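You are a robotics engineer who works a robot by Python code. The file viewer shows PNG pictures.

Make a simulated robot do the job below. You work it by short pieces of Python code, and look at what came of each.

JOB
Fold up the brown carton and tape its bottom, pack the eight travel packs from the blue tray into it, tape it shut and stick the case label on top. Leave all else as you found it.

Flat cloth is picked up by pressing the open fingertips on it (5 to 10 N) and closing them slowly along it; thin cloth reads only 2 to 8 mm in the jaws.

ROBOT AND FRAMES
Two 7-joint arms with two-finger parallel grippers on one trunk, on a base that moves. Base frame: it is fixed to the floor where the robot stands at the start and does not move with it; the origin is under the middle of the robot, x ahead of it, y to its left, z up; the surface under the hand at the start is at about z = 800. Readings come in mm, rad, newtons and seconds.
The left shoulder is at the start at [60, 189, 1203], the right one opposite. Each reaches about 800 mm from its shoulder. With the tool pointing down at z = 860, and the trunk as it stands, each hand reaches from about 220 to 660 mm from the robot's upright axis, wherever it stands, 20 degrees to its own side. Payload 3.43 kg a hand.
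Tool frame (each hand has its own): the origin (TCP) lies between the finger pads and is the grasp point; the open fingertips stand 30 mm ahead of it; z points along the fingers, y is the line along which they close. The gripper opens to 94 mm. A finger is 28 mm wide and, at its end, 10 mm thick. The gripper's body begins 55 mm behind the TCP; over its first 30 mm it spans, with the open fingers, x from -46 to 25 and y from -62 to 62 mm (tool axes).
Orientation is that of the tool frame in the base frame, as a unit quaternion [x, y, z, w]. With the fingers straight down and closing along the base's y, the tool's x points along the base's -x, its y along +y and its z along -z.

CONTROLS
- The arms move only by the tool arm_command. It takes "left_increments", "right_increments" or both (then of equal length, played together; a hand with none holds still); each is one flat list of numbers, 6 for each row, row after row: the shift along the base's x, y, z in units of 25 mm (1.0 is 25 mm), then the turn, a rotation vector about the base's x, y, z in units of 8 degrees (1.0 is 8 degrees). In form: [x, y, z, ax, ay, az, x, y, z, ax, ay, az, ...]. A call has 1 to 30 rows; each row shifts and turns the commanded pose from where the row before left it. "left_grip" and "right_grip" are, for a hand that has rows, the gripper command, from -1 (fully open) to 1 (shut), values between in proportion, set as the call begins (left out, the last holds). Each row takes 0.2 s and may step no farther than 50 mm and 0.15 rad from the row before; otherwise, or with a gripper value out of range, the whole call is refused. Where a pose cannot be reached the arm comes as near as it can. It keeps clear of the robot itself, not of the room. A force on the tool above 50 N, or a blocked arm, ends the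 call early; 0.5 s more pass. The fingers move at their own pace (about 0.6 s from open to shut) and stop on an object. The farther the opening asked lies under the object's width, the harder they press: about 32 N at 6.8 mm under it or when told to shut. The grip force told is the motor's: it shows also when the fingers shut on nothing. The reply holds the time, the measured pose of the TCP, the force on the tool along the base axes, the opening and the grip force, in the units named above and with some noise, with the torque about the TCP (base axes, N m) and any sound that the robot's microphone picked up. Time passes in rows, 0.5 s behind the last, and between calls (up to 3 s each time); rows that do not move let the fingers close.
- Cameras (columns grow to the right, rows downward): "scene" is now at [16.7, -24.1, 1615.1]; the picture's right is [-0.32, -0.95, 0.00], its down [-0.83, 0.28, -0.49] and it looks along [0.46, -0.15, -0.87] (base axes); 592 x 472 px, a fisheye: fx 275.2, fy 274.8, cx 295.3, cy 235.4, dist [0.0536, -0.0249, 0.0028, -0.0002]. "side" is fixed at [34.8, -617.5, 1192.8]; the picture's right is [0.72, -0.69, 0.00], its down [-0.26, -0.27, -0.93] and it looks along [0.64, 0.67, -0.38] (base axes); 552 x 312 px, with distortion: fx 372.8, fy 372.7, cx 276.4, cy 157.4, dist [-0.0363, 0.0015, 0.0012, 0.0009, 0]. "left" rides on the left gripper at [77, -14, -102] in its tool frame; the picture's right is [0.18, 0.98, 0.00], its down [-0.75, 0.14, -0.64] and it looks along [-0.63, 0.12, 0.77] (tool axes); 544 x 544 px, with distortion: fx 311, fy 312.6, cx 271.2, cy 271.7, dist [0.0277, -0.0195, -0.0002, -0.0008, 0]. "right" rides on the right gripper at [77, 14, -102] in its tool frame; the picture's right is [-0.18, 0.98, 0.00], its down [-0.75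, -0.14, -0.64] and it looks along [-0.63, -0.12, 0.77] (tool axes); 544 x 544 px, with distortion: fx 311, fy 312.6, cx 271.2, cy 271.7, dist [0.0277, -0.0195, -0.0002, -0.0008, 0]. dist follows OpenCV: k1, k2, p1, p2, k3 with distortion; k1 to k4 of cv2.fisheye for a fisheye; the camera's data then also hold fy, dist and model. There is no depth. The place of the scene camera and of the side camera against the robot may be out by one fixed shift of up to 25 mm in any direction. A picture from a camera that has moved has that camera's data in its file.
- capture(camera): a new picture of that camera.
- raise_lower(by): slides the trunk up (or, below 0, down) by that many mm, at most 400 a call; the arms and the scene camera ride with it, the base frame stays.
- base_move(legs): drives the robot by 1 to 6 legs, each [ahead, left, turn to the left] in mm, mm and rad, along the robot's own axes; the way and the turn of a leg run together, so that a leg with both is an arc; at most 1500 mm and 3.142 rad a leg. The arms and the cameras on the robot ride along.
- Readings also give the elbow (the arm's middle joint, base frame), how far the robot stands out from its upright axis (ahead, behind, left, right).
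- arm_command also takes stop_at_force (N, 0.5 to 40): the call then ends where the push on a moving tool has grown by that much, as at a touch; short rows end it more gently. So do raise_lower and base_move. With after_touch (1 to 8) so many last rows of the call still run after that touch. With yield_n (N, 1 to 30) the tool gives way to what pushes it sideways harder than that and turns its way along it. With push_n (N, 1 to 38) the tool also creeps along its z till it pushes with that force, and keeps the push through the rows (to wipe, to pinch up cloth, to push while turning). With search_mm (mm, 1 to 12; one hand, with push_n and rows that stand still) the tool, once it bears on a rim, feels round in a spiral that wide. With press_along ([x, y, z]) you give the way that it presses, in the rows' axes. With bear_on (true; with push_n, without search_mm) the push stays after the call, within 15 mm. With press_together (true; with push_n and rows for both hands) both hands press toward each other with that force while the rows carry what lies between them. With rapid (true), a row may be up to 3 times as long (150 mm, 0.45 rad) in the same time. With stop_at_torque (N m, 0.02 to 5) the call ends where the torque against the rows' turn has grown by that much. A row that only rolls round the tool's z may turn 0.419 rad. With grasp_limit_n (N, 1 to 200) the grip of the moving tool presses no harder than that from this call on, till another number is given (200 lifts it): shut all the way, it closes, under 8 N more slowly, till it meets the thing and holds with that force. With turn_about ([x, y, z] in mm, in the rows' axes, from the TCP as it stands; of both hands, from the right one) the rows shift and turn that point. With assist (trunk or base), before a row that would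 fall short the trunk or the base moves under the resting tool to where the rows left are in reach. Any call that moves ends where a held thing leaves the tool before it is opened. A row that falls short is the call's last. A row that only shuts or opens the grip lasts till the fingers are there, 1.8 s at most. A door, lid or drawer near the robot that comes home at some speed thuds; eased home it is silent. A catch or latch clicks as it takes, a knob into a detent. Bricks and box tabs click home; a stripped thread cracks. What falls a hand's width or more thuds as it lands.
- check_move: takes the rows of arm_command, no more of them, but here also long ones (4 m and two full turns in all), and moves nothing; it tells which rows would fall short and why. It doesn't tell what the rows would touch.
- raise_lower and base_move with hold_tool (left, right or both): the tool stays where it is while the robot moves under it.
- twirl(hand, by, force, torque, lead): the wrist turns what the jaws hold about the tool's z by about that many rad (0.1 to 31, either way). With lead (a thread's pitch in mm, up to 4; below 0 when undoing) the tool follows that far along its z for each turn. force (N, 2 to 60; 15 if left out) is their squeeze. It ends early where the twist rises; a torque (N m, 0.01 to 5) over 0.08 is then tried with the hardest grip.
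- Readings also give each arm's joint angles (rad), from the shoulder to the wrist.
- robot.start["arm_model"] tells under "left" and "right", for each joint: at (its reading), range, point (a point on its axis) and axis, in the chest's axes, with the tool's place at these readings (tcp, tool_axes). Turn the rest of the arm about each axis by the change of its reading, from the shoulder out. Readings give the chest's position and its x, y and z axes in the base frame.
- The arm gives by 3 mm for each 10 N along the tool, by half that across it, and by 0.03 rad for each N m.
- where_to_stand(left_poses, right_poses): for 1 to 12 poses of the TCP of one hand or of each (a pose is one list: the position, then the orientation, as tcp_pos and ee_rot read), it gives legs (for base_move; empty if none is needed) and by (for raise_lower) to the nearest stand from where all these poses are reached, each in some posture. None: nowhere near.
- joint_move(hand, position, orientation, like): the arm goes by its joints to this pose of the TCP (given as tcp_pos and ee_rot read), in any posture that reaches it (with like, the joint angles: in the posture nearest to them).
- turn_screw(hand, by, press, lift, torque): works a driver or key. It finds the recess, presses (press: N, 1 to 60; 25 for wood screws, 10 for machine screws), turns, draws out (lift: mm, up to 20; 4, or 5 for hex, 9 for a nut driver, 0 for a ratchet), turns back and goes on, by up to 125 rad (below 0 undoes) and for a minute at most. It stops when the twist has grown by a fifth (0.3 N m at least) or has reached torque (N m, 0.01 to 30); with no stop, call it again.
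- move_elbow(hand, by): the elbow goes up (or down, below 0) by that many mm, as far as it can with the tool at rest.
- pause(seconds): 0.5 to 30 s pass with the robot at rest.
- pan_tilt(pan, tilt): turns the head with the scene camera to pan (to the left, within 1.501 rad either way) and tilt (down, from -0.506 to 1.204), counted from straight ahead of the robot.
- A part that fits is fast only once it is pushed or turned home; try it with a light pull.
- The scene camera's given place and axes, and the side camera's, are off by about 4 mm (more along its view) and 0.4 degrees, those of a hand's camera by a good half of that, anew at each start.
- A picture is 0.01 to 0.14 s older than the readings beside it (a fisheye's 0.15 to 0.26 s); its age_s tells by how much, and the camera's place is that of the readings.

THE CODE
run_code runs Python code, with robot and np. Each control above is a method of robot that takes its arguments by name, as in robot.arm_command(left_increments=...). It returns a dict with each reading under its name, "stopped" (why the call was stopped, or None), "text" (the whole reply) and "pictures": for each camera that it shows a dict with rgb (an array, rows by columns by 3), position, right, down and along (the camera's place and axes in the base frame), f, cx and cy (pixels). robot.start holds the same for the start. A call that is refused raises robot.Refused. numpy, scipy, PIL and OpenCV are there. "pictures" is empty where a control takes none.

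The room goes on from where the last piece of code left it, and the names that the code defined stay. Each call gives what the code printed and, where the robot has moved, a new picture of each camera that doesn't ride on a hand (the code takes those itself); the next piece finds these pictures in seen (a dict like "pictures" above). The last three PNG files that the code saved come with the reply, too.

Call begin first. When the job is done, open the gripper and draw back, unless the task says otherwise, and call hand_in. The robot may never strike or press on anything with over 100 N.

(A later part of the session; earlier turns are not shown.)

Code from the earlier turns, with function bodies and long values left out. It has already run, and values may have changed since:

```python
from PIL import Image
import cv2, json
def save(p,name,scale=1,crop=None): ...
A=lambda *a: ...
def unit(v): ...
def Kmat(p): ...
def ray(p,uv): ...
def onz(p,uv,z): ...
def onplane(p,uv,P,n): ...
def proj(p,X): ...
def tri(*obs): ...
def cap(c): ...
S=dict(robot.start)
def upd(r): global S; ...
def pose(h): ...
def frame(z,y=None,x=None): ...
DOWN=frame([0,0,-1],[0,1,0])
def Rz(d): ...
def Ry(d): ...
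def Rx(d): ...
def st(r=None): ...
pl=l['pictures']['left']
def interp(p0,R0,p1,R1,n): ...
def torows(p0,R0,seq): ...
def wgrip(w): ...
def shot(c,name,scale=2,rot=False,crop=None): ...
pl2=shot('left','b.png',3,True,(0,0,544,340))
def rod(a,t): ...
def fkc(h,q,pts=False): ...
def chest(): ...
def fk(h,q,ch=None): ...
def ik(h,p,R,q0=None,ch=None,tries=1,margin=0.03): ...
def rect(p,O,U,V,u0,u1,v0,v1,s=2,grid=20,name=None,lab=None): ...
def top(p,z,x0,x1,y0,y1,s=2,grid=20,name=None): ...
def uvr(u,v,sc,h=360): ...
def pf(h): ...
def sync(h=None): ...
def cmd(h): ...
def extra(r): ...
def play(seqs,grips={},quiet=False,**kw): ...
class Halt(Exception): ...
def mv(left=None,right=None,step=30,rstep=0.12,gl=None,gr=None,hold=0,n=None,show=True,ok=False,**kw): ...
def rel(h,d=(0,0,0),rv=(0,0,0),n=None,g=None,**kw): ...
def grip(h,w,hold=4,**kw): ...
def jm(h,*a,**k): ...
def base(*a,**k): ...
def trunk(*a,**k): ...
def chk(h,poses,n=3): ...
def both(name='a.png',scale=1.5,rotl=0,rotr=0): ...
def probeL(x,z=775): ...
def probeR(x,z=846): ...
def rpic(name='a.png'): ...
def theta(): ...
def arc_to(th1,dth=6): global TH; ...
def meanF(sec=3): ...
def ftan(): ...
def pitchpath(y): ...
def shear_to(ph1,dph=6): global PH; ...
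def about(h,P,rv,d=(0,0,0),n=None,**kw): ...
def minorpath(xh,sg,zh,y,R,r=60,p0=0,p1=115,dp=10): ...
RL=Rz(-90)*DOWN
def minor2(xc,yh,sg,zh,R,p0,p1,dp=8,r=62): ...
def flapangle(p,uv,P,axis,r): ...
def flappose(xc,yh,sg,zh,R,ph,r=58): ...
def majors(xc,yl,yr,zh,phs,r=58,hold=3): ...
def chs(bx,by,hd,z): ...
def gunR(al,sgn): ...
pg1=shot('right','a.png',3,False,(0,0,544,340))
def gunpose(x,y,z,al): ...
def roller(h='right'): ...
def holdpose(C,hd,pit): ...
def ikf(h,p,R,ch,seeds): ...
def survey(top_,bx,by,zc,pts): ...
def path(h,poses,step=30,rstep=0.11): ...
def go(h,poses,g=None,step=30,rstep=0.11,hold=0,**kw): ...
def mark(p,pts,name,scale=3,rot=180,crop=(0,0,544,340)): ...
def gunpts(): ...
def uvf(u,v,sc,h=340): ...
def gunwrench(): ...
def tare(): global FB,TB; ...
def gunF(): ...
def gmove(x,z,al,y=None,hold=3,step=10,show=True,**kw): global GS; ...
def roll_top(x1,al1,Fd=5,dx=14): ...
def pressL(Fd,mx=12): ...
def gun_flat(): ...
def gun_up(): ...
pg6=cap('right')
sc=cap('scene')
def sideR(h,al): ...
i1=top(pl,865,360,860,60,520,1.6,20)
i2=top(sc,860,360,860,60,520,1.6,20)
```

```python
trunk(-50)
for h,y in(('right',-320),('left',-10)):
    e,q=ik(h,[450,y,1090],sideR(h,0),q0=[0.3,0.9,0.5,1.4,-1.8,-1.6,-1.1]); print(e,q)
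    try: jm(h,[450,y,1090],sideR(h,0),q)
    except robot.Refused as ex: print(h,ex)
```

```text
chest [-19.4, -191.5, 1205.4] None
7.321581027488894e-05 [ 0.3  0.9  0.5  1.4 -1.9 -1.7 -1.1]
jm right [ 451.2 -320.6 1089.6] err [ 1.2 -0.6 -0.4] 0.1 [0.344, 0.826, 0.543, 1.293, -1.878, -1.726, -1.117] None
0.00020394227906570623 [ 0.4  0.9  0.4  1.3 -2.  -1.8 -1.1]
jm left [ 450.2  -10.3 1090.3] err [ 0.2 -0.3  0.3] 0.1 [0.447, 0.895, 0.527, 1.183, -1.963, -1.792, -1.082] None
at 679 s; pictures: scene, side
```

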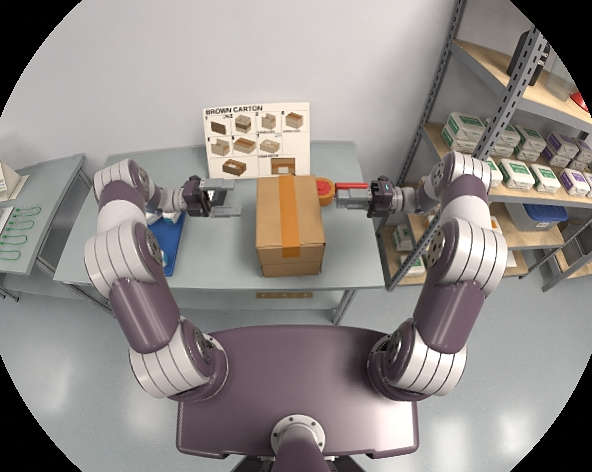

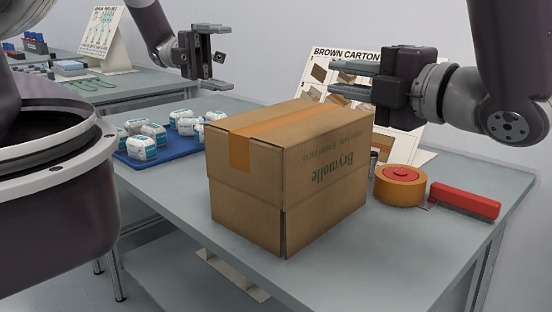

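```python
mv(left=([496,-22,1060],None),right=([496,-306,1060],None),gl=wgrip(10),gr=wgrip(10))
mv(left=([496,-22,917],None),right=([496,-306,917],None),step=20,hold=2)
pa,pb=both('a.png',1.2,rotl=-90,rotr=90)
for i in range(16):
    mv(left=(cmd('left')[0]+A(0,-(6 if i<2 else 1.5),0),None),right=(cmd('right')[0]+A(0,(6 if i<2 else 1.5),0),None),hold=3,show=False)
    print(pose('left')[0],S['left_contact_force'],pose('right')[0],S['right_contact_force'])
    if S['left_contact_force'][1]-S['right_contact_force'][1]>20: break
```

```text
left [ 496.2  -22.3 1059.7] err [ 0.2 -0.3 -0.3] 0.1deg F [-0.3, 0.3, -0.6] w 10.1 g 0.0
right [ 495.6 -305.7 1059.7] err [-0.4  0.3 -0.3] 0.1deg F [-0.3, -0.8, -0.1] w 10.6 g 0.0
left [496.6 -22.9 916. ] err [ 0.6 -0.9 -1. ] 0.1deg F [0.1, -0.7, 0.6] w 10.1 g 0.1
right [ 495.3 -305.5  915.9] err [-0.7  0.5 -1.1] 0.1deg F [0.9, 1.3, -0.1] w 10.6 g 0.1
[496.1 -27.  916.4] [1.0, -0.6, -0.2] [ 495.5 -298.4  918. ] [-0.4, 0.1, -0.3]
[495.6 -34.  915.7] [-0.9, 0.3, 0.5] [ 495.2 -293.8  918.9] [-0.4, 0.3, -0.2]
[494.9 -34.5 915.4] [0.4, 0.7, 0.4] [ 493.9 -292.2  918.5] [-0.2, -0.1, 0.9]
[493.9 -36.8 915.6] [0.3, -0.5, 0.5] [ 494.6 -290.6  917. ] [0.9, -0.1, -0.6]
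[496.6 -36.8 915.5] [-0.1, -1.3, 0.3] [ 495.  -287.9  917.9] [-0.4, -0.4, 1.2]
[496.4 -37.2 915.4] [0.1, 2.3, 0.5] [ 494.3 -287.4  918. ] [0.0, -2.1, 0.4]
[496.5 -39.1 917.1] [1.6, 6.2, -1.9] [ 494.3 -287.6  918. ] [-1.0, -5.1, 0.4]
[496.5 -39.  917. ] [1.4, 10.3, 0.1] [ 494.6 -287.3  918.1] [-1.5, -11.2, -0.2]
at 691 s; pictures: scene, side, a.png
```

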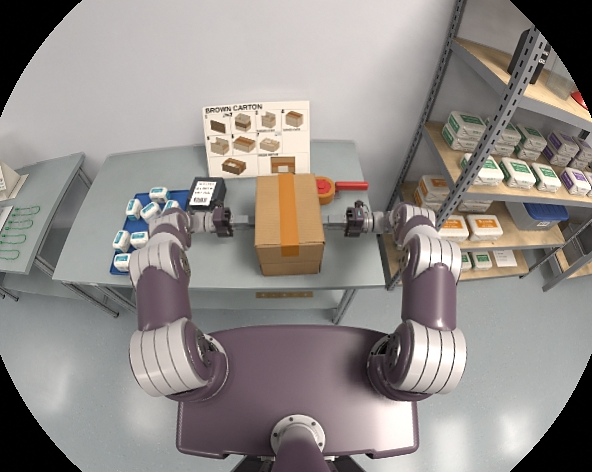

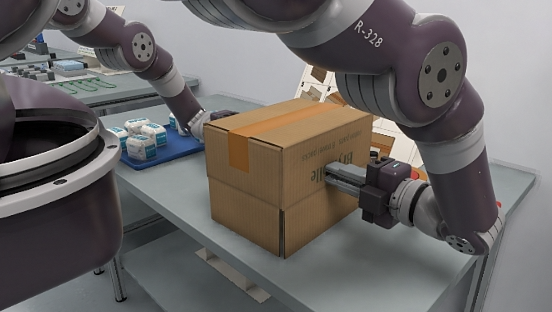

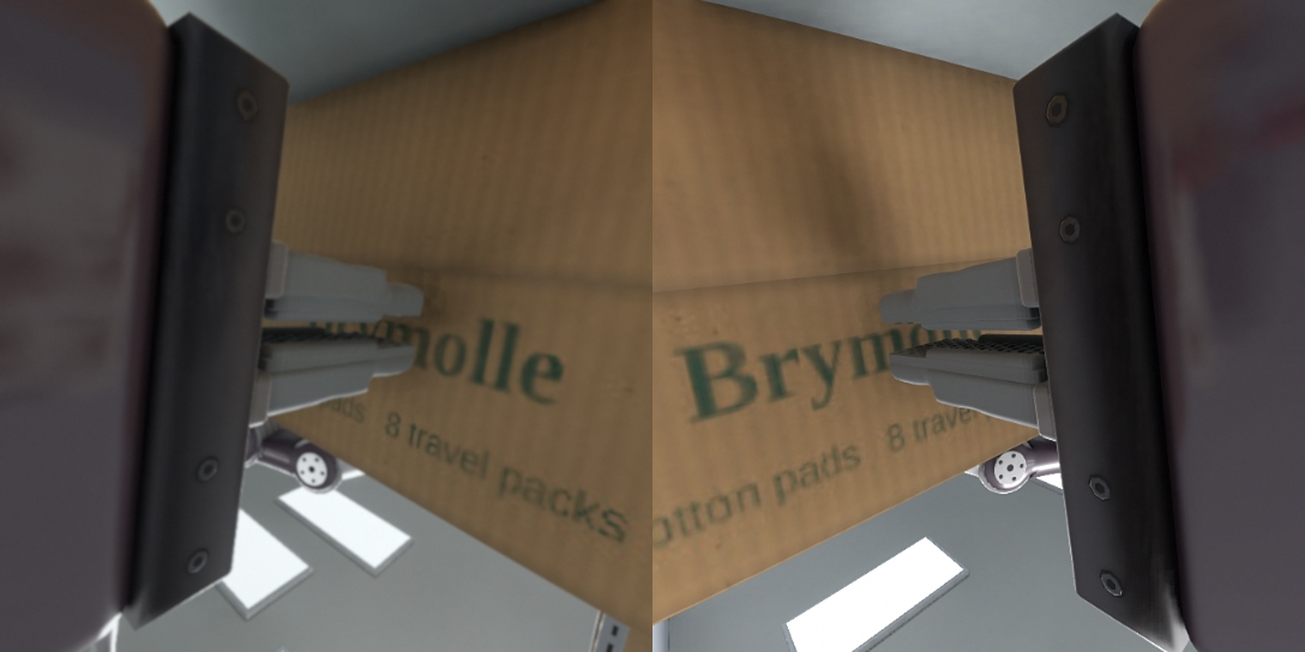

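```python
def carry(d=(0,0,0),rv=(0,0,0),n=5,F=13,hold=0):
    rows=[float(x) for x in (list(A(d)/25/n)+list(A(rv)/8/n))*n+[0]*6*hold]
    mid=(pose('left')[0]-pose('right')[0])/2
    r=upd(robot.arm_command(left_increments=rows,right_increments=rows,push_n=F,press_together=True,turn_about=[float(x) for x in mid]))
    sync(); print(extra(r)); pf('left'); pf('right'); return r
carry((-10,-25,120),n=10)
carry(rv=(0,90,0),n=14)
```

```text
[]
left [ 486.6  -64.7 1037.2] F [ 2.7 13.6  0.1] T [0.03, 0.0, 0.27] w 10.1 
right [ 485.  -313.4 1037.4] F [ -2.3 -13.2  -0.2] T [0.03, 0.0, 0.24] w 10.2 
[]
left [ 484.2  -64.6 1037.3] F [-0.9 14.  -2.4] T [0.3, 0.02, 0.05] w 10.1 
right [ 487.3 -313.  1039.9] F [  0.1 -13.4   1.9] T [0.19, 0.0, 0.03] w 10.2
at 697 s; pictures: scene, side
```

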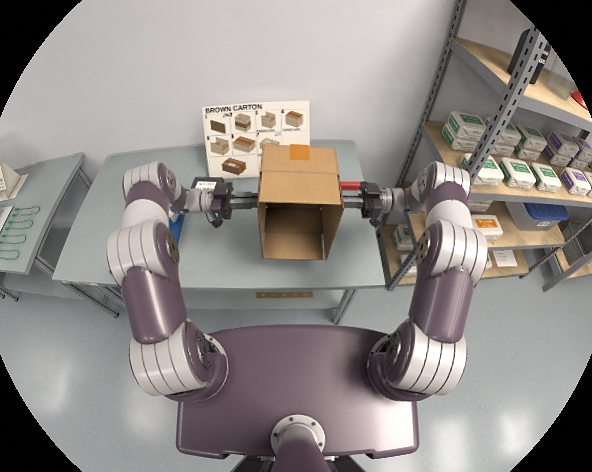

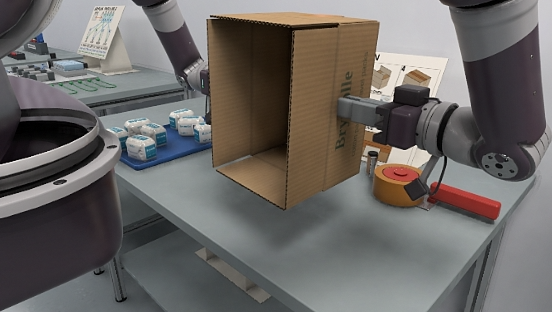

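```python
carry(rv=(0,90,0),n=14)
zc=(pose('left')[0][2]+pose('right')[0][2])/2
carry((-4,0,884-zc),n=12,hold=2)
for i in range(8):
    carry((0,0,-2),n=1,hold=3)
    if S['left_contact_force'][2]+S['right_contact_force'][2]>2.5: break
```

```text
[]
left [ 485.8  -64.8 1037.2] F [-2.1 13.1 -0.7] T [0.02, 0.05, -0.3] w 10.1 
right [ 487.4 -312.9 1035.3] F [  2.2 -11.9   0.2] T [-0.02, -0.03, -0.26] w 10.2 
[]
left [482.6 -63.9 884.4] F [-2.2 12.6 -0.9] T [0.03, 0.0, -0.22] w 10.1 
right [ 482.9 -313.7  882.6] F [  2.2 -12.3  -1.4] T [-0.03, 0.01, -0.24] w 10.2 
[]
left [480.9 -64.4 881.9] F [-2.2 13.3 -0.8] T [0.03, -0.04, -0.23] w 10.1 
right [ 483.5 -313.6  881.6] F [  1.7 -12.2  -1. ] T [0.03, 0.03, -0.2] w 10.2 
[]
left [482.5 -64.  882.3] F [-2.2 12.8 -0.2] T [0.02, 0.05, -0.23] w 10.1 
right [ 482.8 -312.9  879.5] F [  1.4 -13.3  -0.9] T [0.01, 0.04, -0.24] w 10.2 
[]
left [482.2 -63.8 878.5] F [-3.3 11.9 -0.4] T [0.03, 0.04, -0.22] w 10.1 
right [ 482.9 -312.5  877.6] F [  2.2 -12.1   0.5] T [0.0, 0.05, -0.27] w 10.2 
[]
left [481.9 -63.5 878. ] F [-3.  15.3  4.6] T [-0.1, 0.09, -0.28] w 10.1 
right [ 484.1 -312.4  876.1] F [  1.8 -12.5   2.5] T [0.07, 0.04, -0.23] w 10.2
at 707 s; pictures: scene, side
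```

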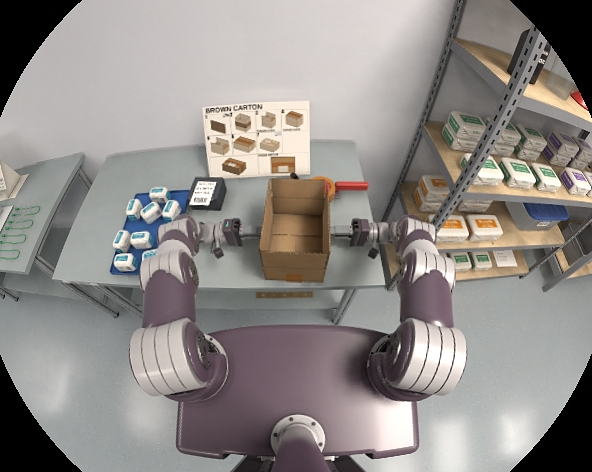

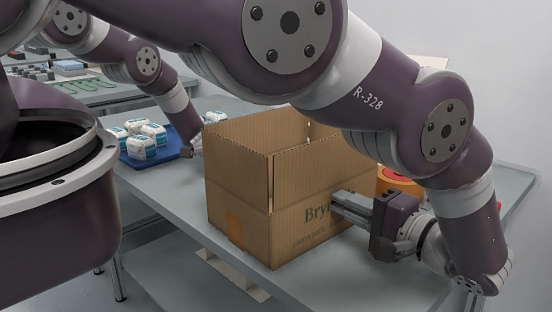

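```python
mv(left=(cmd('left')[0]+A(0,17,1),None),right=(cmd('right')[0]+A(0,-19,1),None),step=5)
mv(left=([450,-20,1090],sideR('left',180)),right=([450,-350,1090],sideR('right',180)))
for h,y in(('right',-380),('left',120)):
    e,q=ik(h,[400,y,1110],DOWN,q0=[0,0.4,0.3,1.7,0,0.8,0]); print(e,q)
    try: jm(h,[400,y,1110],DOWN,q)
    except robot.Refused as ex: print(h,ex)
```

```text
left [483.4 -51.9 877.5] err [ 1.5 -5.4 -1.5] 0.5deg F [0.2, -0.2, 0.4] w 10.1 g 0.0
right [ 480.7 -327.1  876.6] err [-3.4  4.3 -0.5] 0.7deg F [0.6, -1.4, 0.8] w 10.2 g 0.0
left [ 448.6  -24.8 1087.1] err [-1.4 -4.8 -2.9] 0.3deg F [0.1, 0.7, -0.6] w 10.1 g 0.1
right [ 447.8 -344.1 1085.5] err [-2.2  5.9 -4.5] 0.8deg F [1.0, -0.2, 0.2] w 10.2 g 0.0
0.00015250233876451963 [ 0.   0.2  0.3  1.8 -0.   0.8 -0. ]
jm right [ 399.4 -380.2 1111.1] err [-0.6 -0.2  1.1] 0.3 [0.002, 0.225, 0.302, 1.84, -0.002, 0.777, 0.002] None
0.00037388610803052103 [ 0.3  0.3  0.3  1.8  0.   0.8 -0.3]
jm left [ 400.2  120.5 1108.4] err [ 0.2  0.5 -1.6] 0.3 [0.323, 0.316, 0.241, 1.789, -0.003, 0.799, -0.323] None
at 717 s; pictures: scene, side
```

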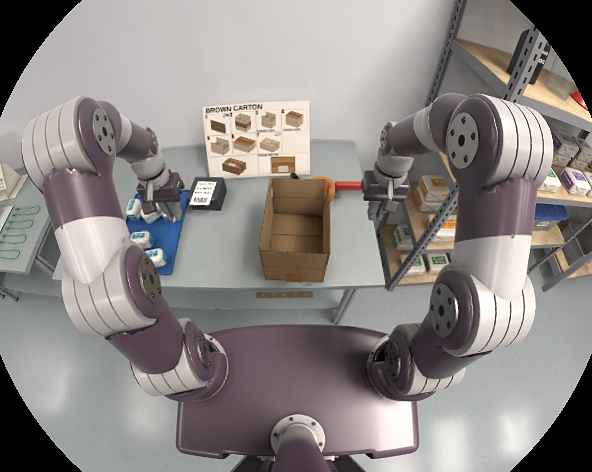

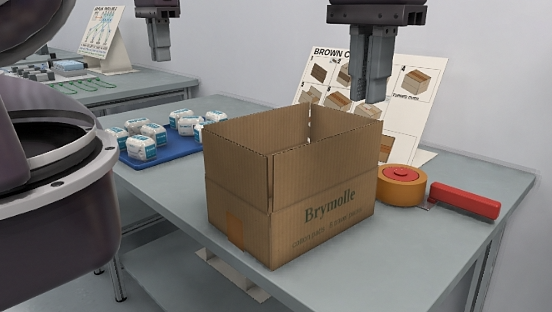

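```python
base([70,0,0]); trunk(30)
mv(right=([425,-205,1130],DOWN),gr=-1)
pb=cap('right'); 
i1=top(pb,991,320,640,-320,-60,2.5,20); i2=top(pb,807,320,640,-320,-60,2.5,20)
Image.fromarray(np.hstack([i1,i2])).save('a.png')
```

```text
base [49.0, -189.1, 0.002] chest [51.2, -188.8, 1208.2] None
chest [48.9, -188.8, 1235.8] None
right [ 424.8 -206.1 1131.8] err [-0.2 -1.1  1.8] 0.3deg F [0.2, -0.1, 0.3] w 93.5 g 0.0
at 722 s; pictures: scene, side, a.png
```

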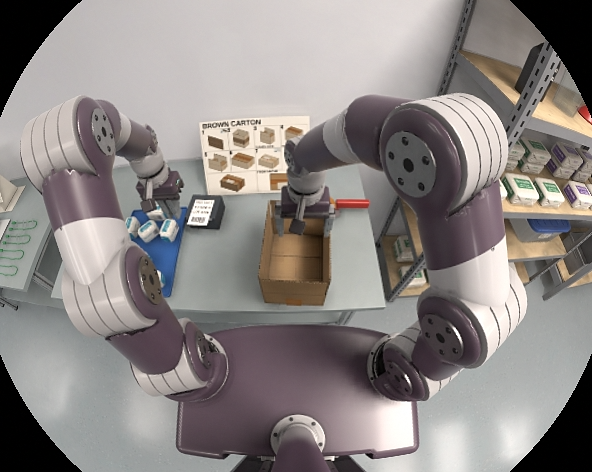

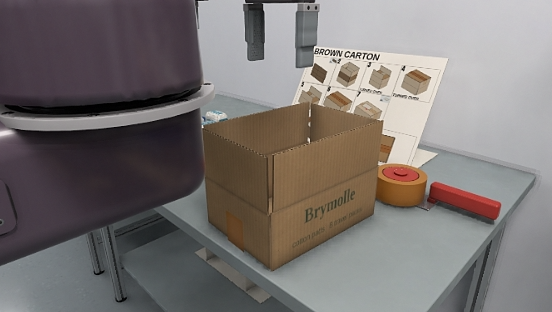

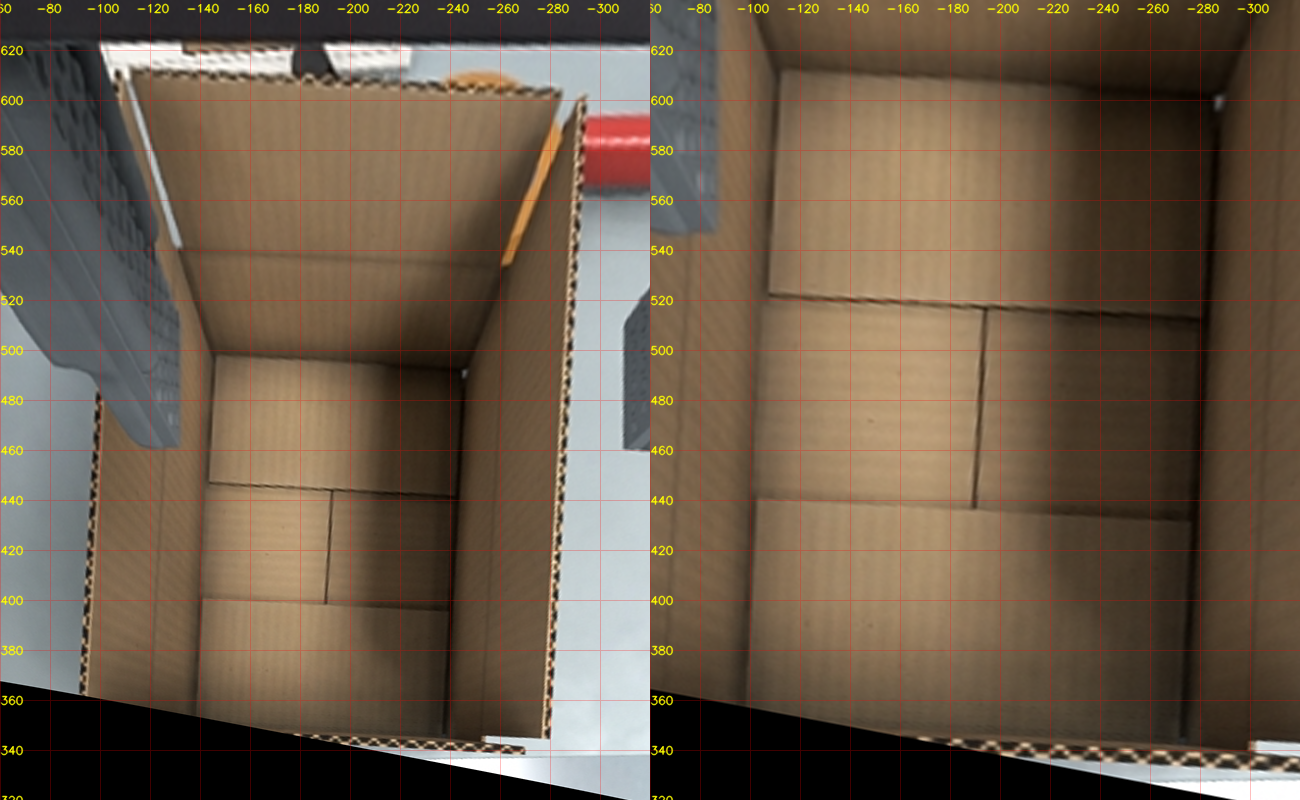

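```python
mv(right=([472,-285,1045],Rz(-3.1)*DOWN),gr=wgrip(36))
mv(right=([472,-285,969],None),step=15,hold=1)
rel('right',g=1,hold=5)
about('right',[477,-191.5,0],[0,0,3.1],n=2)
def fpose(H,out,R,ph,r,hx,hy):
    """finger tip (half sizes hx,hy) pushes a flap hinged at H toward horizontal direction out; ph from upright"""
    a=np.radians(ph); out=A(out); u=out*np.sin(a)+A(0,0,np.cos(a)); n=-out*np.cos(a)+A(0,0,np.sin(a)); M=R.as_matrix()
    tip=A(H)+u*r+n*(2+hx*abs(M[:,0]@n)+hy*abs(M[:,1]@n)); return (tip-30*M[:,2],R)
Hn=A(346,-172,900)
seq=[fpose(Hn,[-1,0,0],RL,p,62,14,10) for p in range(-10,76,7)]
go('left',[(seq[0][0]+A(0,60,120),RL),(seq[0][0]+A(0,0,70),RL),seq[0]],g=1)
play({'left':seq+[seq[-1]]*4}); st()
play({'left':seq[::-1][1:8]}); rel('left',(10,0,80))
```

```text
right [ 470.4 -280.7 1044.6] err [-1.6  4.3 -0.4] 0.3deg F [0.1, 0.1, -0.3] w 35.9 g 0.1
right [ 473.5 -284.2  970.1] err [1.5 0.8 1.1] 0.3deg F [0.3, 0.1, 0.2] w 35.9 g 0.0
right [ 472.9 -283.3  970.2] err [0.9 1.7 1.2] 0.3deg F [-0.2, 0.5, 0.4] w 7.1 g 32.3
right [ 478.4 -284.3  970.4] F [-1.  -0.3  3.1] T [0.03, 0.31, -0.07] w 7.1 
left [ 367.5 -172.   991.3] F [-0.2 -0.2 -0.7] T [0.0, 0.0, -0.02] w 0.0 
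  q [-0.585, 0.396, 0.536, 1.965, -0.009, 0.244, -0.979]
left [ 286.1 -174.6  954.1] z [0.0, -0.0, -1.0] y [1.0, -0.0, 0.0] F [3.6, -2.5, 1.8] T [-0.05, -0.06, 0.0] w 0.0 g 25.1
right [ 475.6 -284.5  969.8] z [-0.0, 0.0, -1.0] y [-0.01, 1.0, 0.0] F [-4.8, 1.9, 5.0] T [0.14, 0.17, 0.26] w 7.1 g 32.0
t 736.2 stopped None
left [ 337.9 -173.1 1071.7] err [-1.9 -1.1  0.8] 0.1deg F [-0.7, 0.2, -0.2] w 0.0 g 24.6
at 739 s; pictures: scene, side
```

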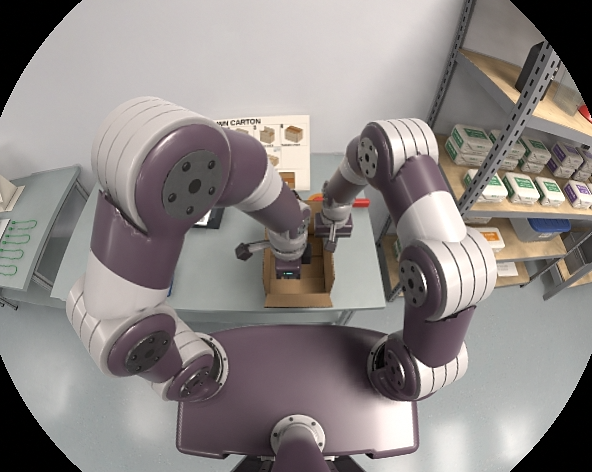

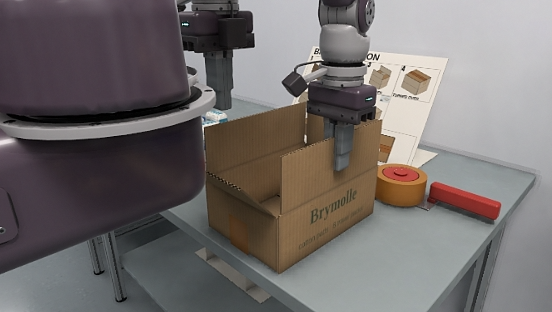

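```python
Rf=Ry(-22)*RL
Hf=A(608,-150,900)
seq=[fpose(Hf,[1,0,0],Rf,p,62,14,10) for p in range(-10,76,7)]
P=[(A(380,-140,1075),RL),(seq[0][0]+A(-20,0,75),Rf),seq[0]]
print(chk('left',P+[seq[-1]]))
go('left',P)
r=play({'left':seq+[seq[-1]]*4}); st()
play({'left':seq[::-1][1:8]}); rel('left',(-40,0,70))
grip('right',36,hold=5); rel('right',(0,0,80))
mv(left=([450,100,1100],DOWN),gl=-1)
mv(right=([425,-205,1130],DOWN),gr=-1)
pb=cap('right'); 
i1=top(pb,991,320,640,-320,-60,2,20); i2=top(pb,807,320,640,-320,-60,2,20)
Image.fromarray(np.hstack([i1,i2])).save('a.png')
```

```text
every row is in reach
left [ 570.9 -150.   991.2] F [ 0.1  0.  -0.4] T [-0.01, 0.02, -0.01] w 0.0 
  q [-0.368, 0.565, 0.6, 1.442, -0.661, 0.222, -0.581]
left [ 654.  -154.4  951.3] z [0.38, -0.0, -0.93] y [0.93, -0.01, 0.38] F [0.6, 0.3, 4.6] T [0.0, -0.07, 0.0] w 0.0 g 24.8
right [ 478.5 -284.6  970.4] z [-0.0, 0.0, -1.0] y [0.01, 1.0, 0.0] F [2.1, 0.6, 2.6] T [0.06, 0.16, -0.17] w 7.1 g 32.0
t 745.2 stopped None
left [ 573.2 -152.  1060.1] err [-1.8 -2.   2.4] 0.3deg F [-0.1, -0.2, 0.2] w 0.0 g 24.7
right [ 476.8 -284.   970. ] err [-0.3  1.1  1. ] 0.3deg F [0.5, 0.2, -0.9] w 36.2 g 0.0
right [ 475.7 -283.8 1049.7] err [-1.4  1.3  0.7] 0.2deg F [-0.1, 0.4, -0.7] w 36.2 g 0.0
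left [ 446.7  100.2 1100.3] err [-3.3  0.2  0.3] 0.3deg F [-0.4, 0.6, -0.1] w 94.0 g 0.1
right [ 424.  -202.4 1133.3] err [-1.   2.6  3.3] 0.4deg F [0.0, -0.3, 0.4] w 94.0 g 0.0
at 757 s; pictures: scene, side, a.png
```

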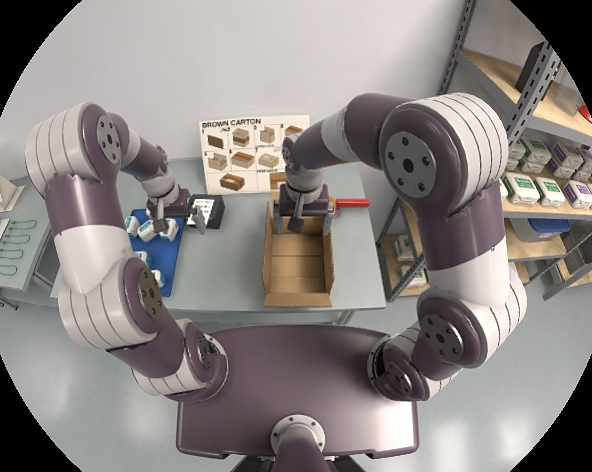

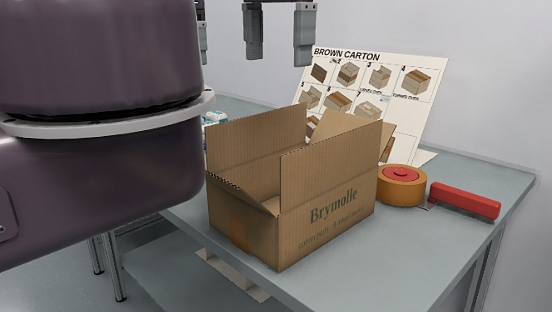

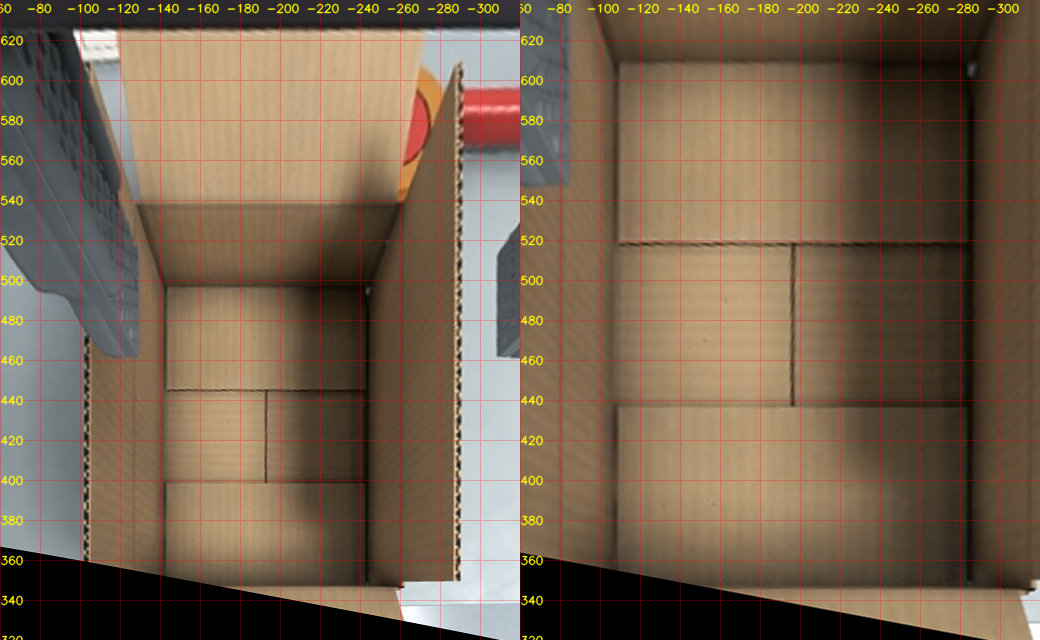

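```python
mv(right=([380,-480,1130],DOWN))
base([60,135,0])
mv(left=([425,370,1060],DOWN)); pp1=cap('left')
mv(left=([560,370,1060],DOWN)); pp2=cap('left')
i1=top(pp1,864,340,560,230,520,3,10); i2=top(pp2,864,520,740,230,520,3,10)
Image.fromarray(np.hstack([i1,i2])).save('a.png')
```

```text
right [ 382.7 -479.8 1132.7] err [2.7 0.2 2.7] 0.3deg F [0.4, -0.1, 0.4] w 94.0 g 0.1
base [114.0, -54.4, -0.004] chest [111.8, -54.2, 1233.5] None
left [ 425.7  371.1 1064.1] err [0.7 1.1 4.1] 0.4deg F [-0.6, -1.0, 0.6] w 94.0 g 0.1
left [ 559.8  370.8 1061.2] err [-0.2  0.8  1.2] 0.3deg F [-0.4, 0.5, -0.5] w 94.0 g 0.0
at 765 s; pictures: scene, side, a.png
```

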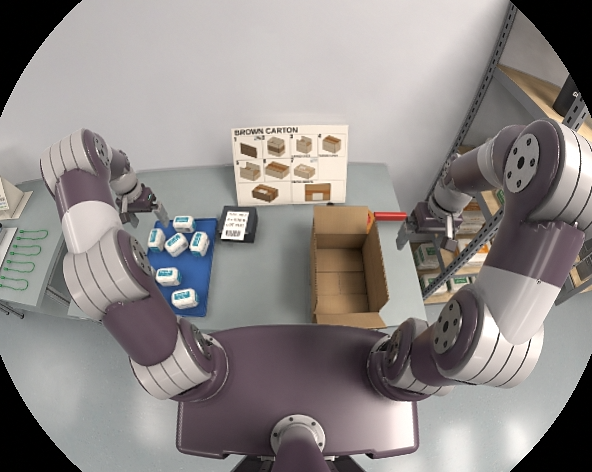

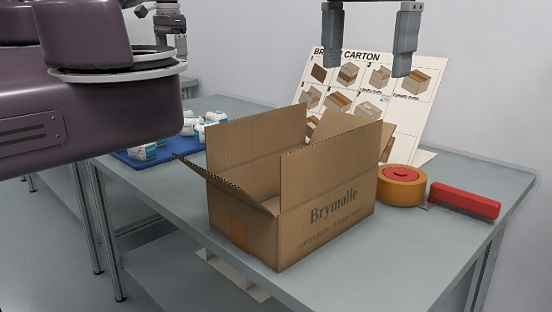

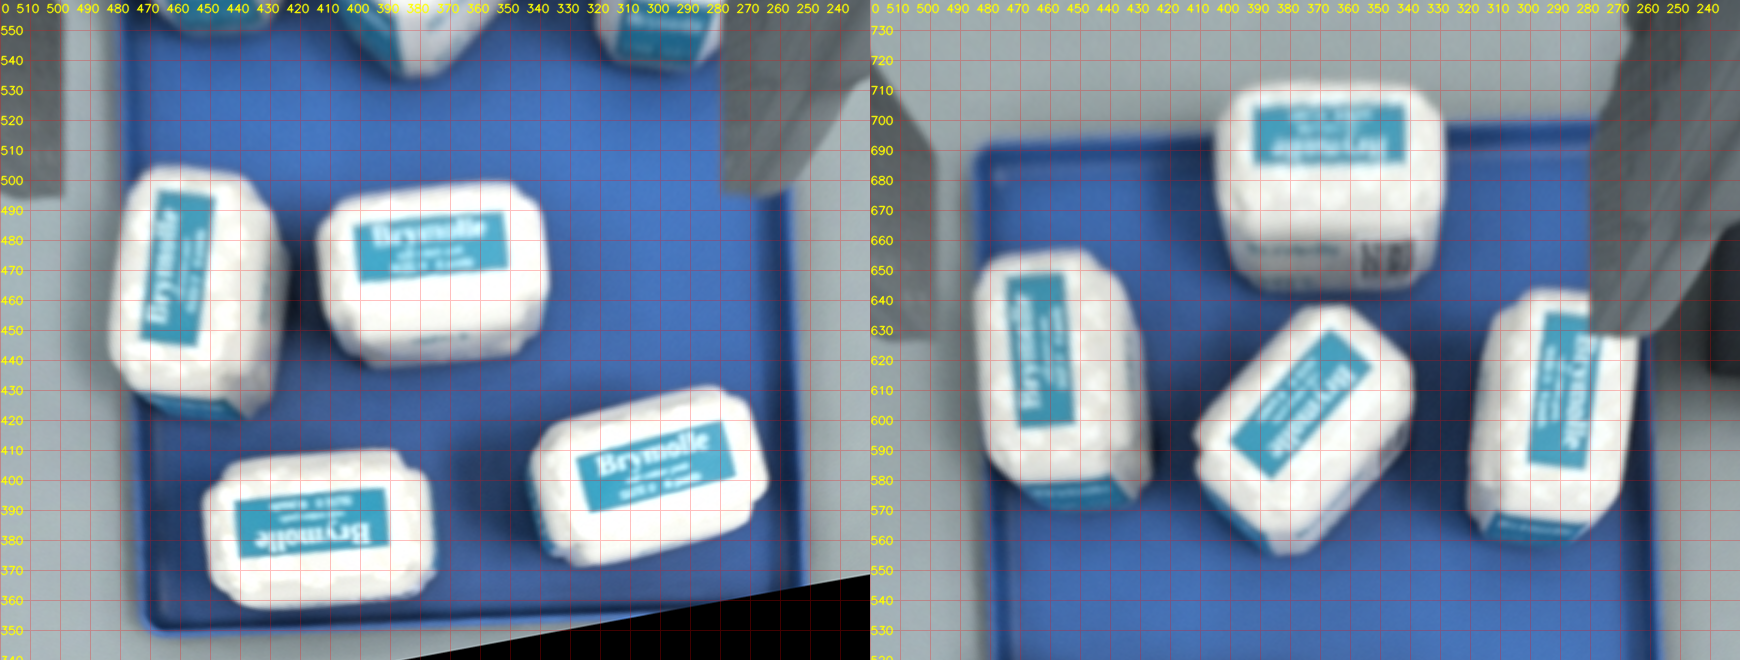

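```python
def labels(p,z,x0,x1,y0,y1,s=2):
    im=top(p,z,x0,x1,y0,y1,s,0).astype(int); R_,G_,B_=im[...,0],im[...,1],im[...,2]
    m=((G_-R_>40)&(B_-G_<55)&(G_>110)).astype('u1')
    m=cv2.morphologyEx(m,cv2.MORPH_OPEN,np.ones((2,2),'u1'))
    m=cv2.morphologyEx(m,cv2.MORPH_CLOSE,np.ones((9,9),'u1'))
    out=[]
    for c in cv2.findContours(m,cv2.RETR_EXTERNAL,cv2.CHAIN_APPROX_NONE)[0]:
        (u,v),(w,h),a=cv2.minAreaRect(c); L,Wd=max(w,h)/s,min(w,h)/s
        if 42<L<60 and 15<Wd<27:
            if h>w: a+=90
            d=A(-np.sin(np.radians(a)),-np.cos(np.radians(a))); ang=np.degrees(np.arctan2(d[1],d[0]))%180
            out.append((round(x1-(v+.5)/s,1),round(y1-(u+.5)/s,1),round(ang,1),round(L,1),round(Wd,1)))
    return sorted(out)
for z in(858,864):
    print(z)
    for n,p in(('pl',pl),('pp1',pp1),('pp2',pp2),('pl2',pl2),('pg1',pg1)): print(' ',n,[tuple(map(float,t)) for t in labels(p,z,340,760,230,520)])
```

```text
858
  pl [(385.0, 418.1, 95.1, 51.8, 20.4), (404.0, 301.2, 104.5, 51.7, 20.2), (471.7, 463.9, 173.0, 51.8, 19.9), (478.9, 377.6, 95.8, 51.8, 20.1), (607.7, 377.5, 137.9, 51.4, 19.5), (611.9, 287.9, 173.0, 51.7, 20.0), (698.6, 367.3, 90.7, 51.1, 19.3)]
  pp1 [(385.9, 416.7, 94.8, 52.0, 20.2), (404.9, 299.8, 104.0, 51.9, 20.4), (472.5, 462.4, 172.9, 51.5, 19.6), (479.9, 376.2, 95.6, 51.9, 20.4), (608.1, 376.3, 137.9, 51.9, 19.8), (612.7, 286.5, 173.1, 52.0, 20.2), (625.7, 463.7, 3.6, 51.6, 20.0), (697.8, 366.3, 90.7, 51.1, 16.6)]
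  pp2 [(481.7, 376.9, 99.5, 52.7, 15.2), (607.4, 376.4, 138.0, 52.0, 20.1), (611.8, 286.4, 172.9, 51.9, 20.2), (625.3, 464.8, 4.6, 51.4, 19.5), (698.8, 366.5, 90.8, 51.7, 19.4)]
  pl2 [(606.9, 376.8, 138.0, 52.1, 20.5), (611.2, 287.2, 172.9, 52.2, 20.2), (624.8, 464.9, 4.5, 51.8, 20.1), (698.0, 367.0, 90.0, 51.5, 19.5)]
  pg1 [(692.8, 360.2, 90.0, 53.0, 20.0)]
864
  pl [(385.2, 415.4, 95.1, 50.9, 20.0), (403.9, 300.5, 104.5, 50.9, 19.8), (470.5, 460.6, 173.0, 50.9, 19.6), (477.6, 375.6, 95.9, 50.8, 19.7), (604.1, 375.5, 138.3, 50.5, 19.1), (608.3, 287.5, 172.6, 50.8, 19.6), (693.6, 365.5, 90.7, 50.5, 19.3)]
  pp1 [(385.2, 415.5, 94.8, 50.8, 19.8), (403.9, 300.9, 104.7, 50.9, 20.0), (470.0, 460.3, 172.7, 50.5, 19.3), (477.4, 375.9, 95.7, 50.9, 20.1), (603.1, 376.0, 137.8, 50.8, 19.5), (607.5, 287.9, 172.7, 50.8, 19.7), (620.2, 461.8, 4.2, 50.6, 19.3), (691.0, 366.2, 90.7, 50.1, 16.2)]
  pp2 [(604.9, 376.1, 138.0, 51.0, 19.7), (609.3, 287.8, 172.7, 50.9, 19.7), (622.5, 462.7, 4.4, 50.3, 19.1), (694.6, 366.5, 90.8, 50.7, 18.9)]
  pl2 [(605.1, 375.1, 137.9, 51.0, 20.0), (609.4, 287.3, 172.9, 51.0, 19.8), (622.5, 461.4, 4.6, 50.7, 19.8), (694.5, 365.5, 90.0, 50.5, 19.5)]
  pg1 [(692.2, 362.5, 90.0, 51.5, 20.0)]
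at 765 s; pictures: none, as the robot has not moved
```

```python
PK={1:(385.5,417,95),2:(404.5,300.3,104.3),3:(472,463,173),4:(479.5,376.8,95.7),5:(607.3,376.6,138),6:(611.8,287,173),7:(625.2,464.5,184.4),8:(698.3,366.7,90.6)}
def packpose(x,y,z,ang,tilt=10):
    a,t=np.radians([ang,tilt]); e=A(np.cos(a),np.sin(a),0); zt=-e*np.sin(t)+A(0,0,-np.cos(t)); R=frame(zt,x=e)
    return A(x,y,z)-18*zt,R
base([28,42,0.004]); trunk(45)
ZG=844
def pickpath(i):
    x,y,a=PK[i]; return [packpose(x,y,ZG+75,a),packpose(x,y,ZG,a)]
def overpath(i,row,xs):
    x,y,a=PK[i]; yb=-238 if row=='R' else -154; ab=90 if row=='R' else 270
    return [packpose(x,y,ZG+75,a),packpose(min(x,560),min(y,330),985,a),packpose(500,60,1052,(a+ab)/2),packpose(465,yb,1052,ab),packpose(465,yb,985,ab),packpose(xs,yb,ZG+75,ab),packpose(xs,yb,ZG+4,ab)]
for i,row,xs in[(2,'R',396),(4,'R',560),(8,'R',510),(5,'L',560),(6,'L',396),(7,'L',510)]:
    print(i,chk('left',pickpath(i)+overpath(i,row,xs),3))
```

```text
base [138.8, -9.2, 0.009] chest [141.2, -9.7, 1232.3] None
chest [139.0, -10.2, 1278.6] None
2 left hand would fall short: row 18, 19, 20, 21, 22, 23, 24, 25, 26, 27 (row 18: the arm would meet the other arm; short by 13.0 mm and 0.0 rad; another posture of the arm reaches the last pose; with assist the robot looks for a place from which the rows are in reach)
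4 left hand would fall short: row 18, 19, 20, 21, 22, 23, 24, 25, 26, 27 (row 18: the arm would meet the other arm; short by 13.0 mm and 0.0 rad; another posture of the arm reaches the last pose; with assist the robot looks for a place from which the rows are in reach)
8 left hand would fall short: row 6, 18, 19, 20, 21, 22, 23, 24, 25, 26, 27 (row 6: joint 6 at its end (1 is at the shoulder); short by 9.0 mm and 0.0 rad; another posture of the arm reaches the last pose; with assist the robot looks for a place from which the rows are in reach)
5 every row is in reach
6 every row is in reach
7 every row is in reach
at 768 s; pictures: scene, side
```

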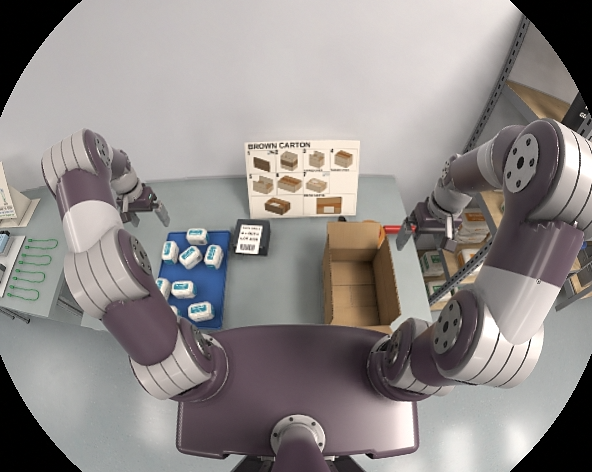

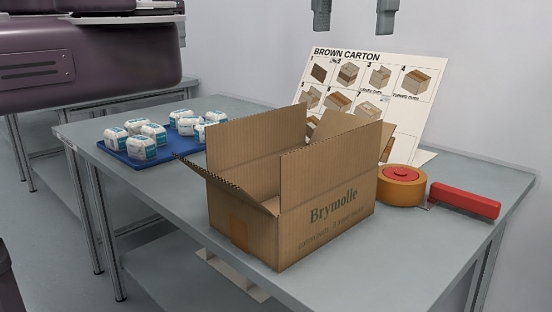

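```python
about('right',[198,-199,0],[0,0,-55],n=9)
for i,row,xs in[(2,'R',396),(4,'R',560),(8,'R',510)]:
    print(i,chk('left',pickpath(i)+overpath(i,row,xs),3))
def pick(i,zg=ZG):
    x,y,a=PK[i]; p,R=cmd('left')
    go('left',[packpose(min(x,560),min(y,380),990,a),packpose(x,y,zg+60,a)],g=wgrip(72),rstep=0.14,step=40)
    r=mv(left=packpose(x,y,zg,a),step=10,stop_at_force=5)
    if r['stopped']: raise Halt('touched')
    rel('left',g=1,hold=6,grasp_limit_n=8)
pick(2)
pa=shot('left','a.png',1.5,False,(0,0,544,340))
mv(left=packpose(*PK[2][:2],ZG+75,PK[2][2]),step=15); print(meanF(2))
pa=shot('left','b.png',1.5,False,(0,0,544,340))
```

```text
right [ 276.  -482.1 1178.9] F [-0.4  0.3 -0.4] T [-0.02, 0.01, 0.01] w 94.0 
2 every row is in reach
4 every row is in reach
8 left hand would fall short: row 6 (row 6: joint 6 at its end (1 is at the shoulder); short by 9.0 mm and 0.0 rad; another posture of the arm reaches the last pose; with assist the robot looks for a place from which the rows are in reach)
left [404.7 305.7 922.5] F [-0.3  0.1 -0.2] T [0.0, 0.02, 0.04] w 72.0 
  q [0.681, 0.22, 1.395, 1.412, 0.705, 0.25, -2.704]
left [404.5 304.3 860.9] err [ 0.8  1.  -0.8] 0.3deg F [1.0, 0.5, -0.2] w 72.0 g 0.1
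left [405.2 303.  862.4] err [ 1.5 -0.3  0.7] 0.3deg F [0.7, 0.5, 1.0] w 50.6 g 8.1
left [402.3 302.7 936.8] err [-1.4 -0.6  0.1] 0.3deg F [0.1, -0.6, 0.1] w 50.6 g 8.4
(array([-0.6,  0.3, -0.8]), array([0.1, 0.3, 0.1]))
at 784 s; pictures: scene, side, a.png, b.png
```

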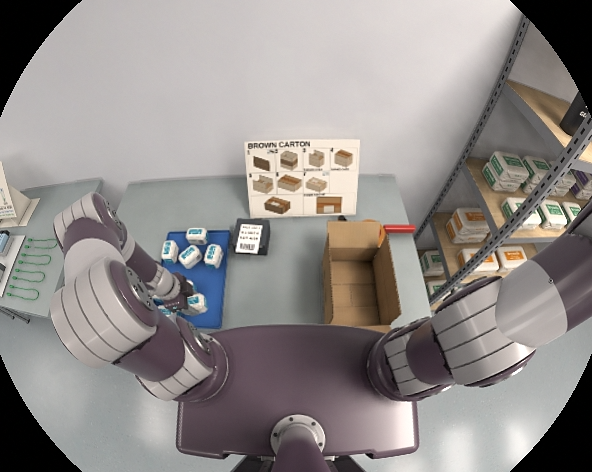

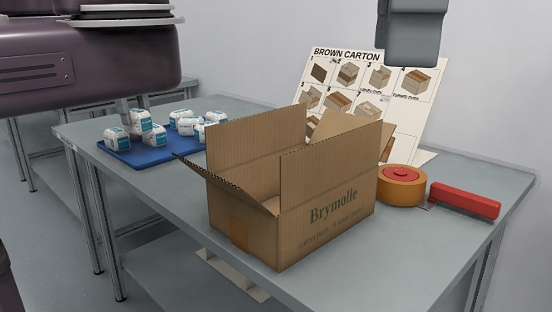

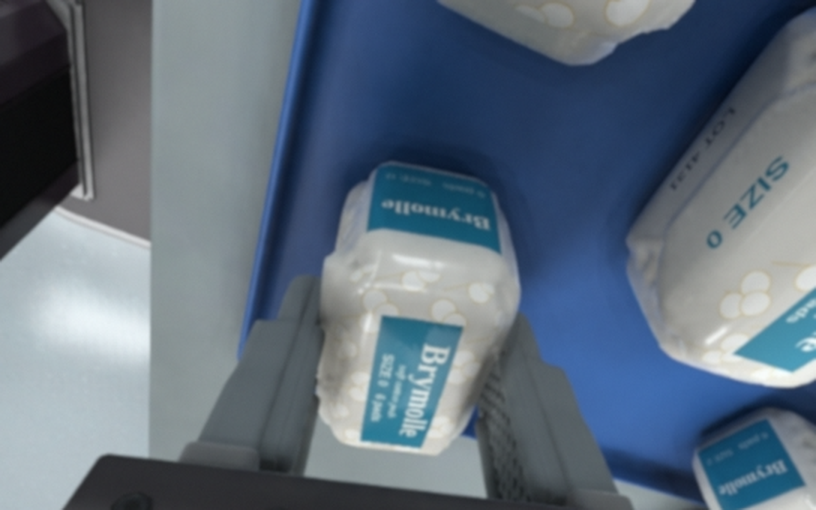

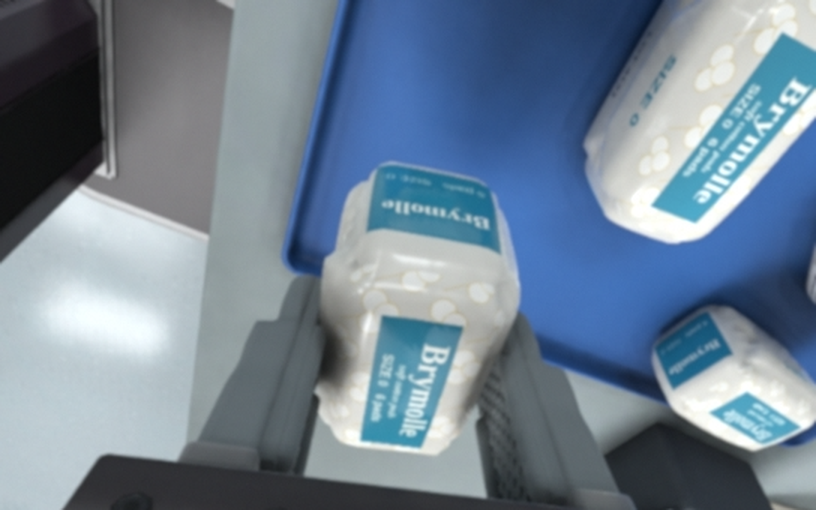

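```python
def rowp(row): return (-238,90) if row=='R' else (-154,270)
def bring(i,row,xs,zr=ZG+4):
    yb,ab=rowp(row)
    P=overpath(i,row,xs)
    go('left',P[:-1],rstep=0.13,step=35)
    r=mv(left=packpose(xs,yb,zr,ab),step=8,stop_at_force=4)
    return r
def release(row,w=58,dx=0):
    yb,ab=rowp(row); p,R=cmd('left')
    mv(left=(p+A(dx,0,0),R),gl=wgrip(w),hold=4,show=False); pf('left')
    p,R=cmd('left'); mv(left=(p+A(0,0,50),R),step=10,show=False)
    go('left',[packpose(np.clip(p[0],430,490),yb,950,ab),packpose(465,yb,1020,ab)])
    pa=cap('left'); return pa
bring(2,'R',396)
pa=release('R')
shot('left','a.png',1.5,False,(0,0,544,340));
```

```text
left [ 398.4 -232.7  937.6] F [ 0.1  0.  -0.8] T [0.02, 0.02, -0.01] w 50.6 
  q [-1.079, 0.845, 0.586, 1.293, 0.326, 0.271, -0.799]
left [ 396.  -237.4  866.9] err [ 0.  -2.5  1.2] 0.4deg F [0.5, -0.1, 0.8] w 50.6 g 8.0
left [ 395.6 -236.   865.8] F [ 0.4 -0.6  0.5] T [-0.01, 0.01, 0.0] w 58.6 
left [ 465.4 -235.6 1040.4] F [-0.1 -0.6 -1.1] T [0.04, 0.0, 0.02] w 58.6 
  q [-0.955, 0.709, 0.461, 1.288, 0.204, 0.546, -0.784]
at 798 s; pictures: scene, side, a.png
```

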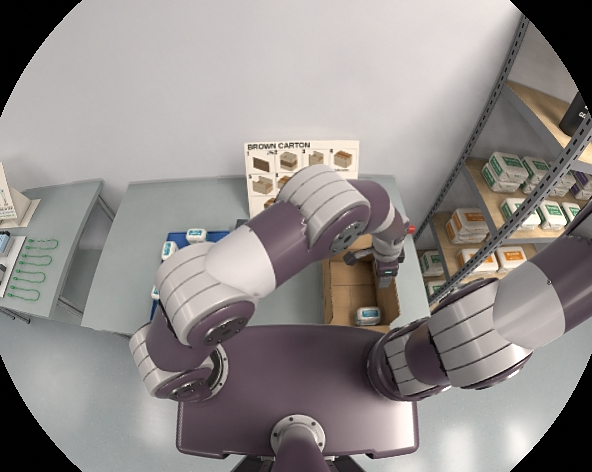

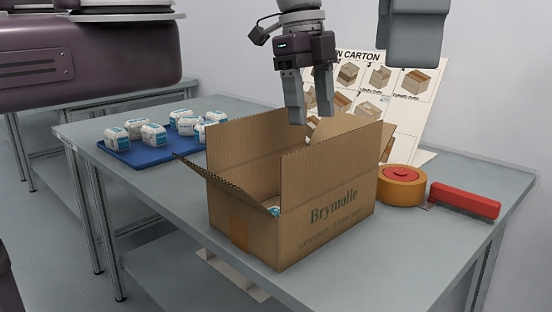

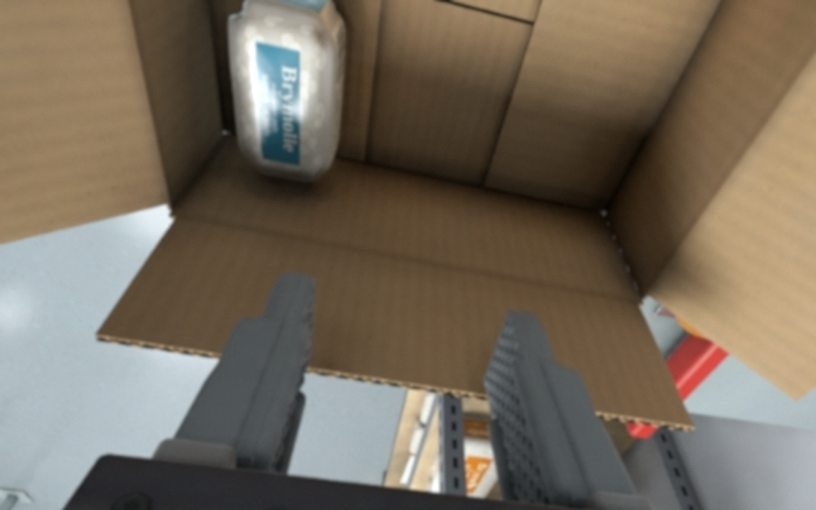

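```python
PK[4]=(479.5,376.8,275.7); PK[1]=(385.5,417,275); PK[8]=(698.3,366.7,270.6)
def back(i,row):
    yb,ab=rowp(row); a=PK[i][2]
    go('left',[packpose(465,yb,1035,ab),packpose(500,60,1035,(a+ab)/2)],rstep=0.14,step=40)
back(5,'R'); pick(5); bring(5,'R',560); pa=release('R')
top(pa,861,330,630,-300,-100,3,10,'a.png'); print(labels(pa,861,330,630,-300,-100))
```

```text
left [ 498.6   62.1 1057. ] F [-0.7  0.3 -0.2] T [-0.04, 0.02, 0.0] w 58.6 
  q [-0.284, 0.129, 0.834, 1.819, 0.532, 0.279, -1.379]
left [604.5 380.9 922.9] F [-0.4 -0.1  0.4] T [-0.04, -0.01, 0.0] w 72.4 
  q [0.532, 0.878, 0.696, 1.066, 0.377, 0.475, -1.604]
left [603.3 376.8 862.5] err [-1.7 -1.9  0.8] 0.2deg F [0.3, -0.3, 0.2] w 72.4 g 0.0
left [603.4 377.1 862.3] err [-1.6 -1.6  0.6] 0.2deg F [-0.9, -0.1, 0.7] w 50.4 g 4.6
left [ 561.3 -235.7  935.8] F [-0.5  0.2  0. ] T [-0.02, 0.0, 0.0] w 50.4 
  q [-0.808, 1.21, 0.326, 0.838, 0.204, 0.649, -0.92]
left [ 559.4 -237.   866.2] err [-0.6 -2.1  0.5] 0.3deg F [-0.2, -0.2, -0.1] w 50.4 g 5.3
left [ 559.3 -237.   866.2] F [-0.1  0.8 -0.5] T [-0.02, -0.01, 0.0] w 57.6 
left [ 464.1 -236.8 1038. ] F [ 0.   0.3 -0.6] T [-0.01, 0.0, 0.0] w 57.6 
  q [-0.958, 0.707, 0.487, 1.262, 0.195, 0.55, -0.773]
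[]
at 824 s; pictures: scene, side, a.png
```

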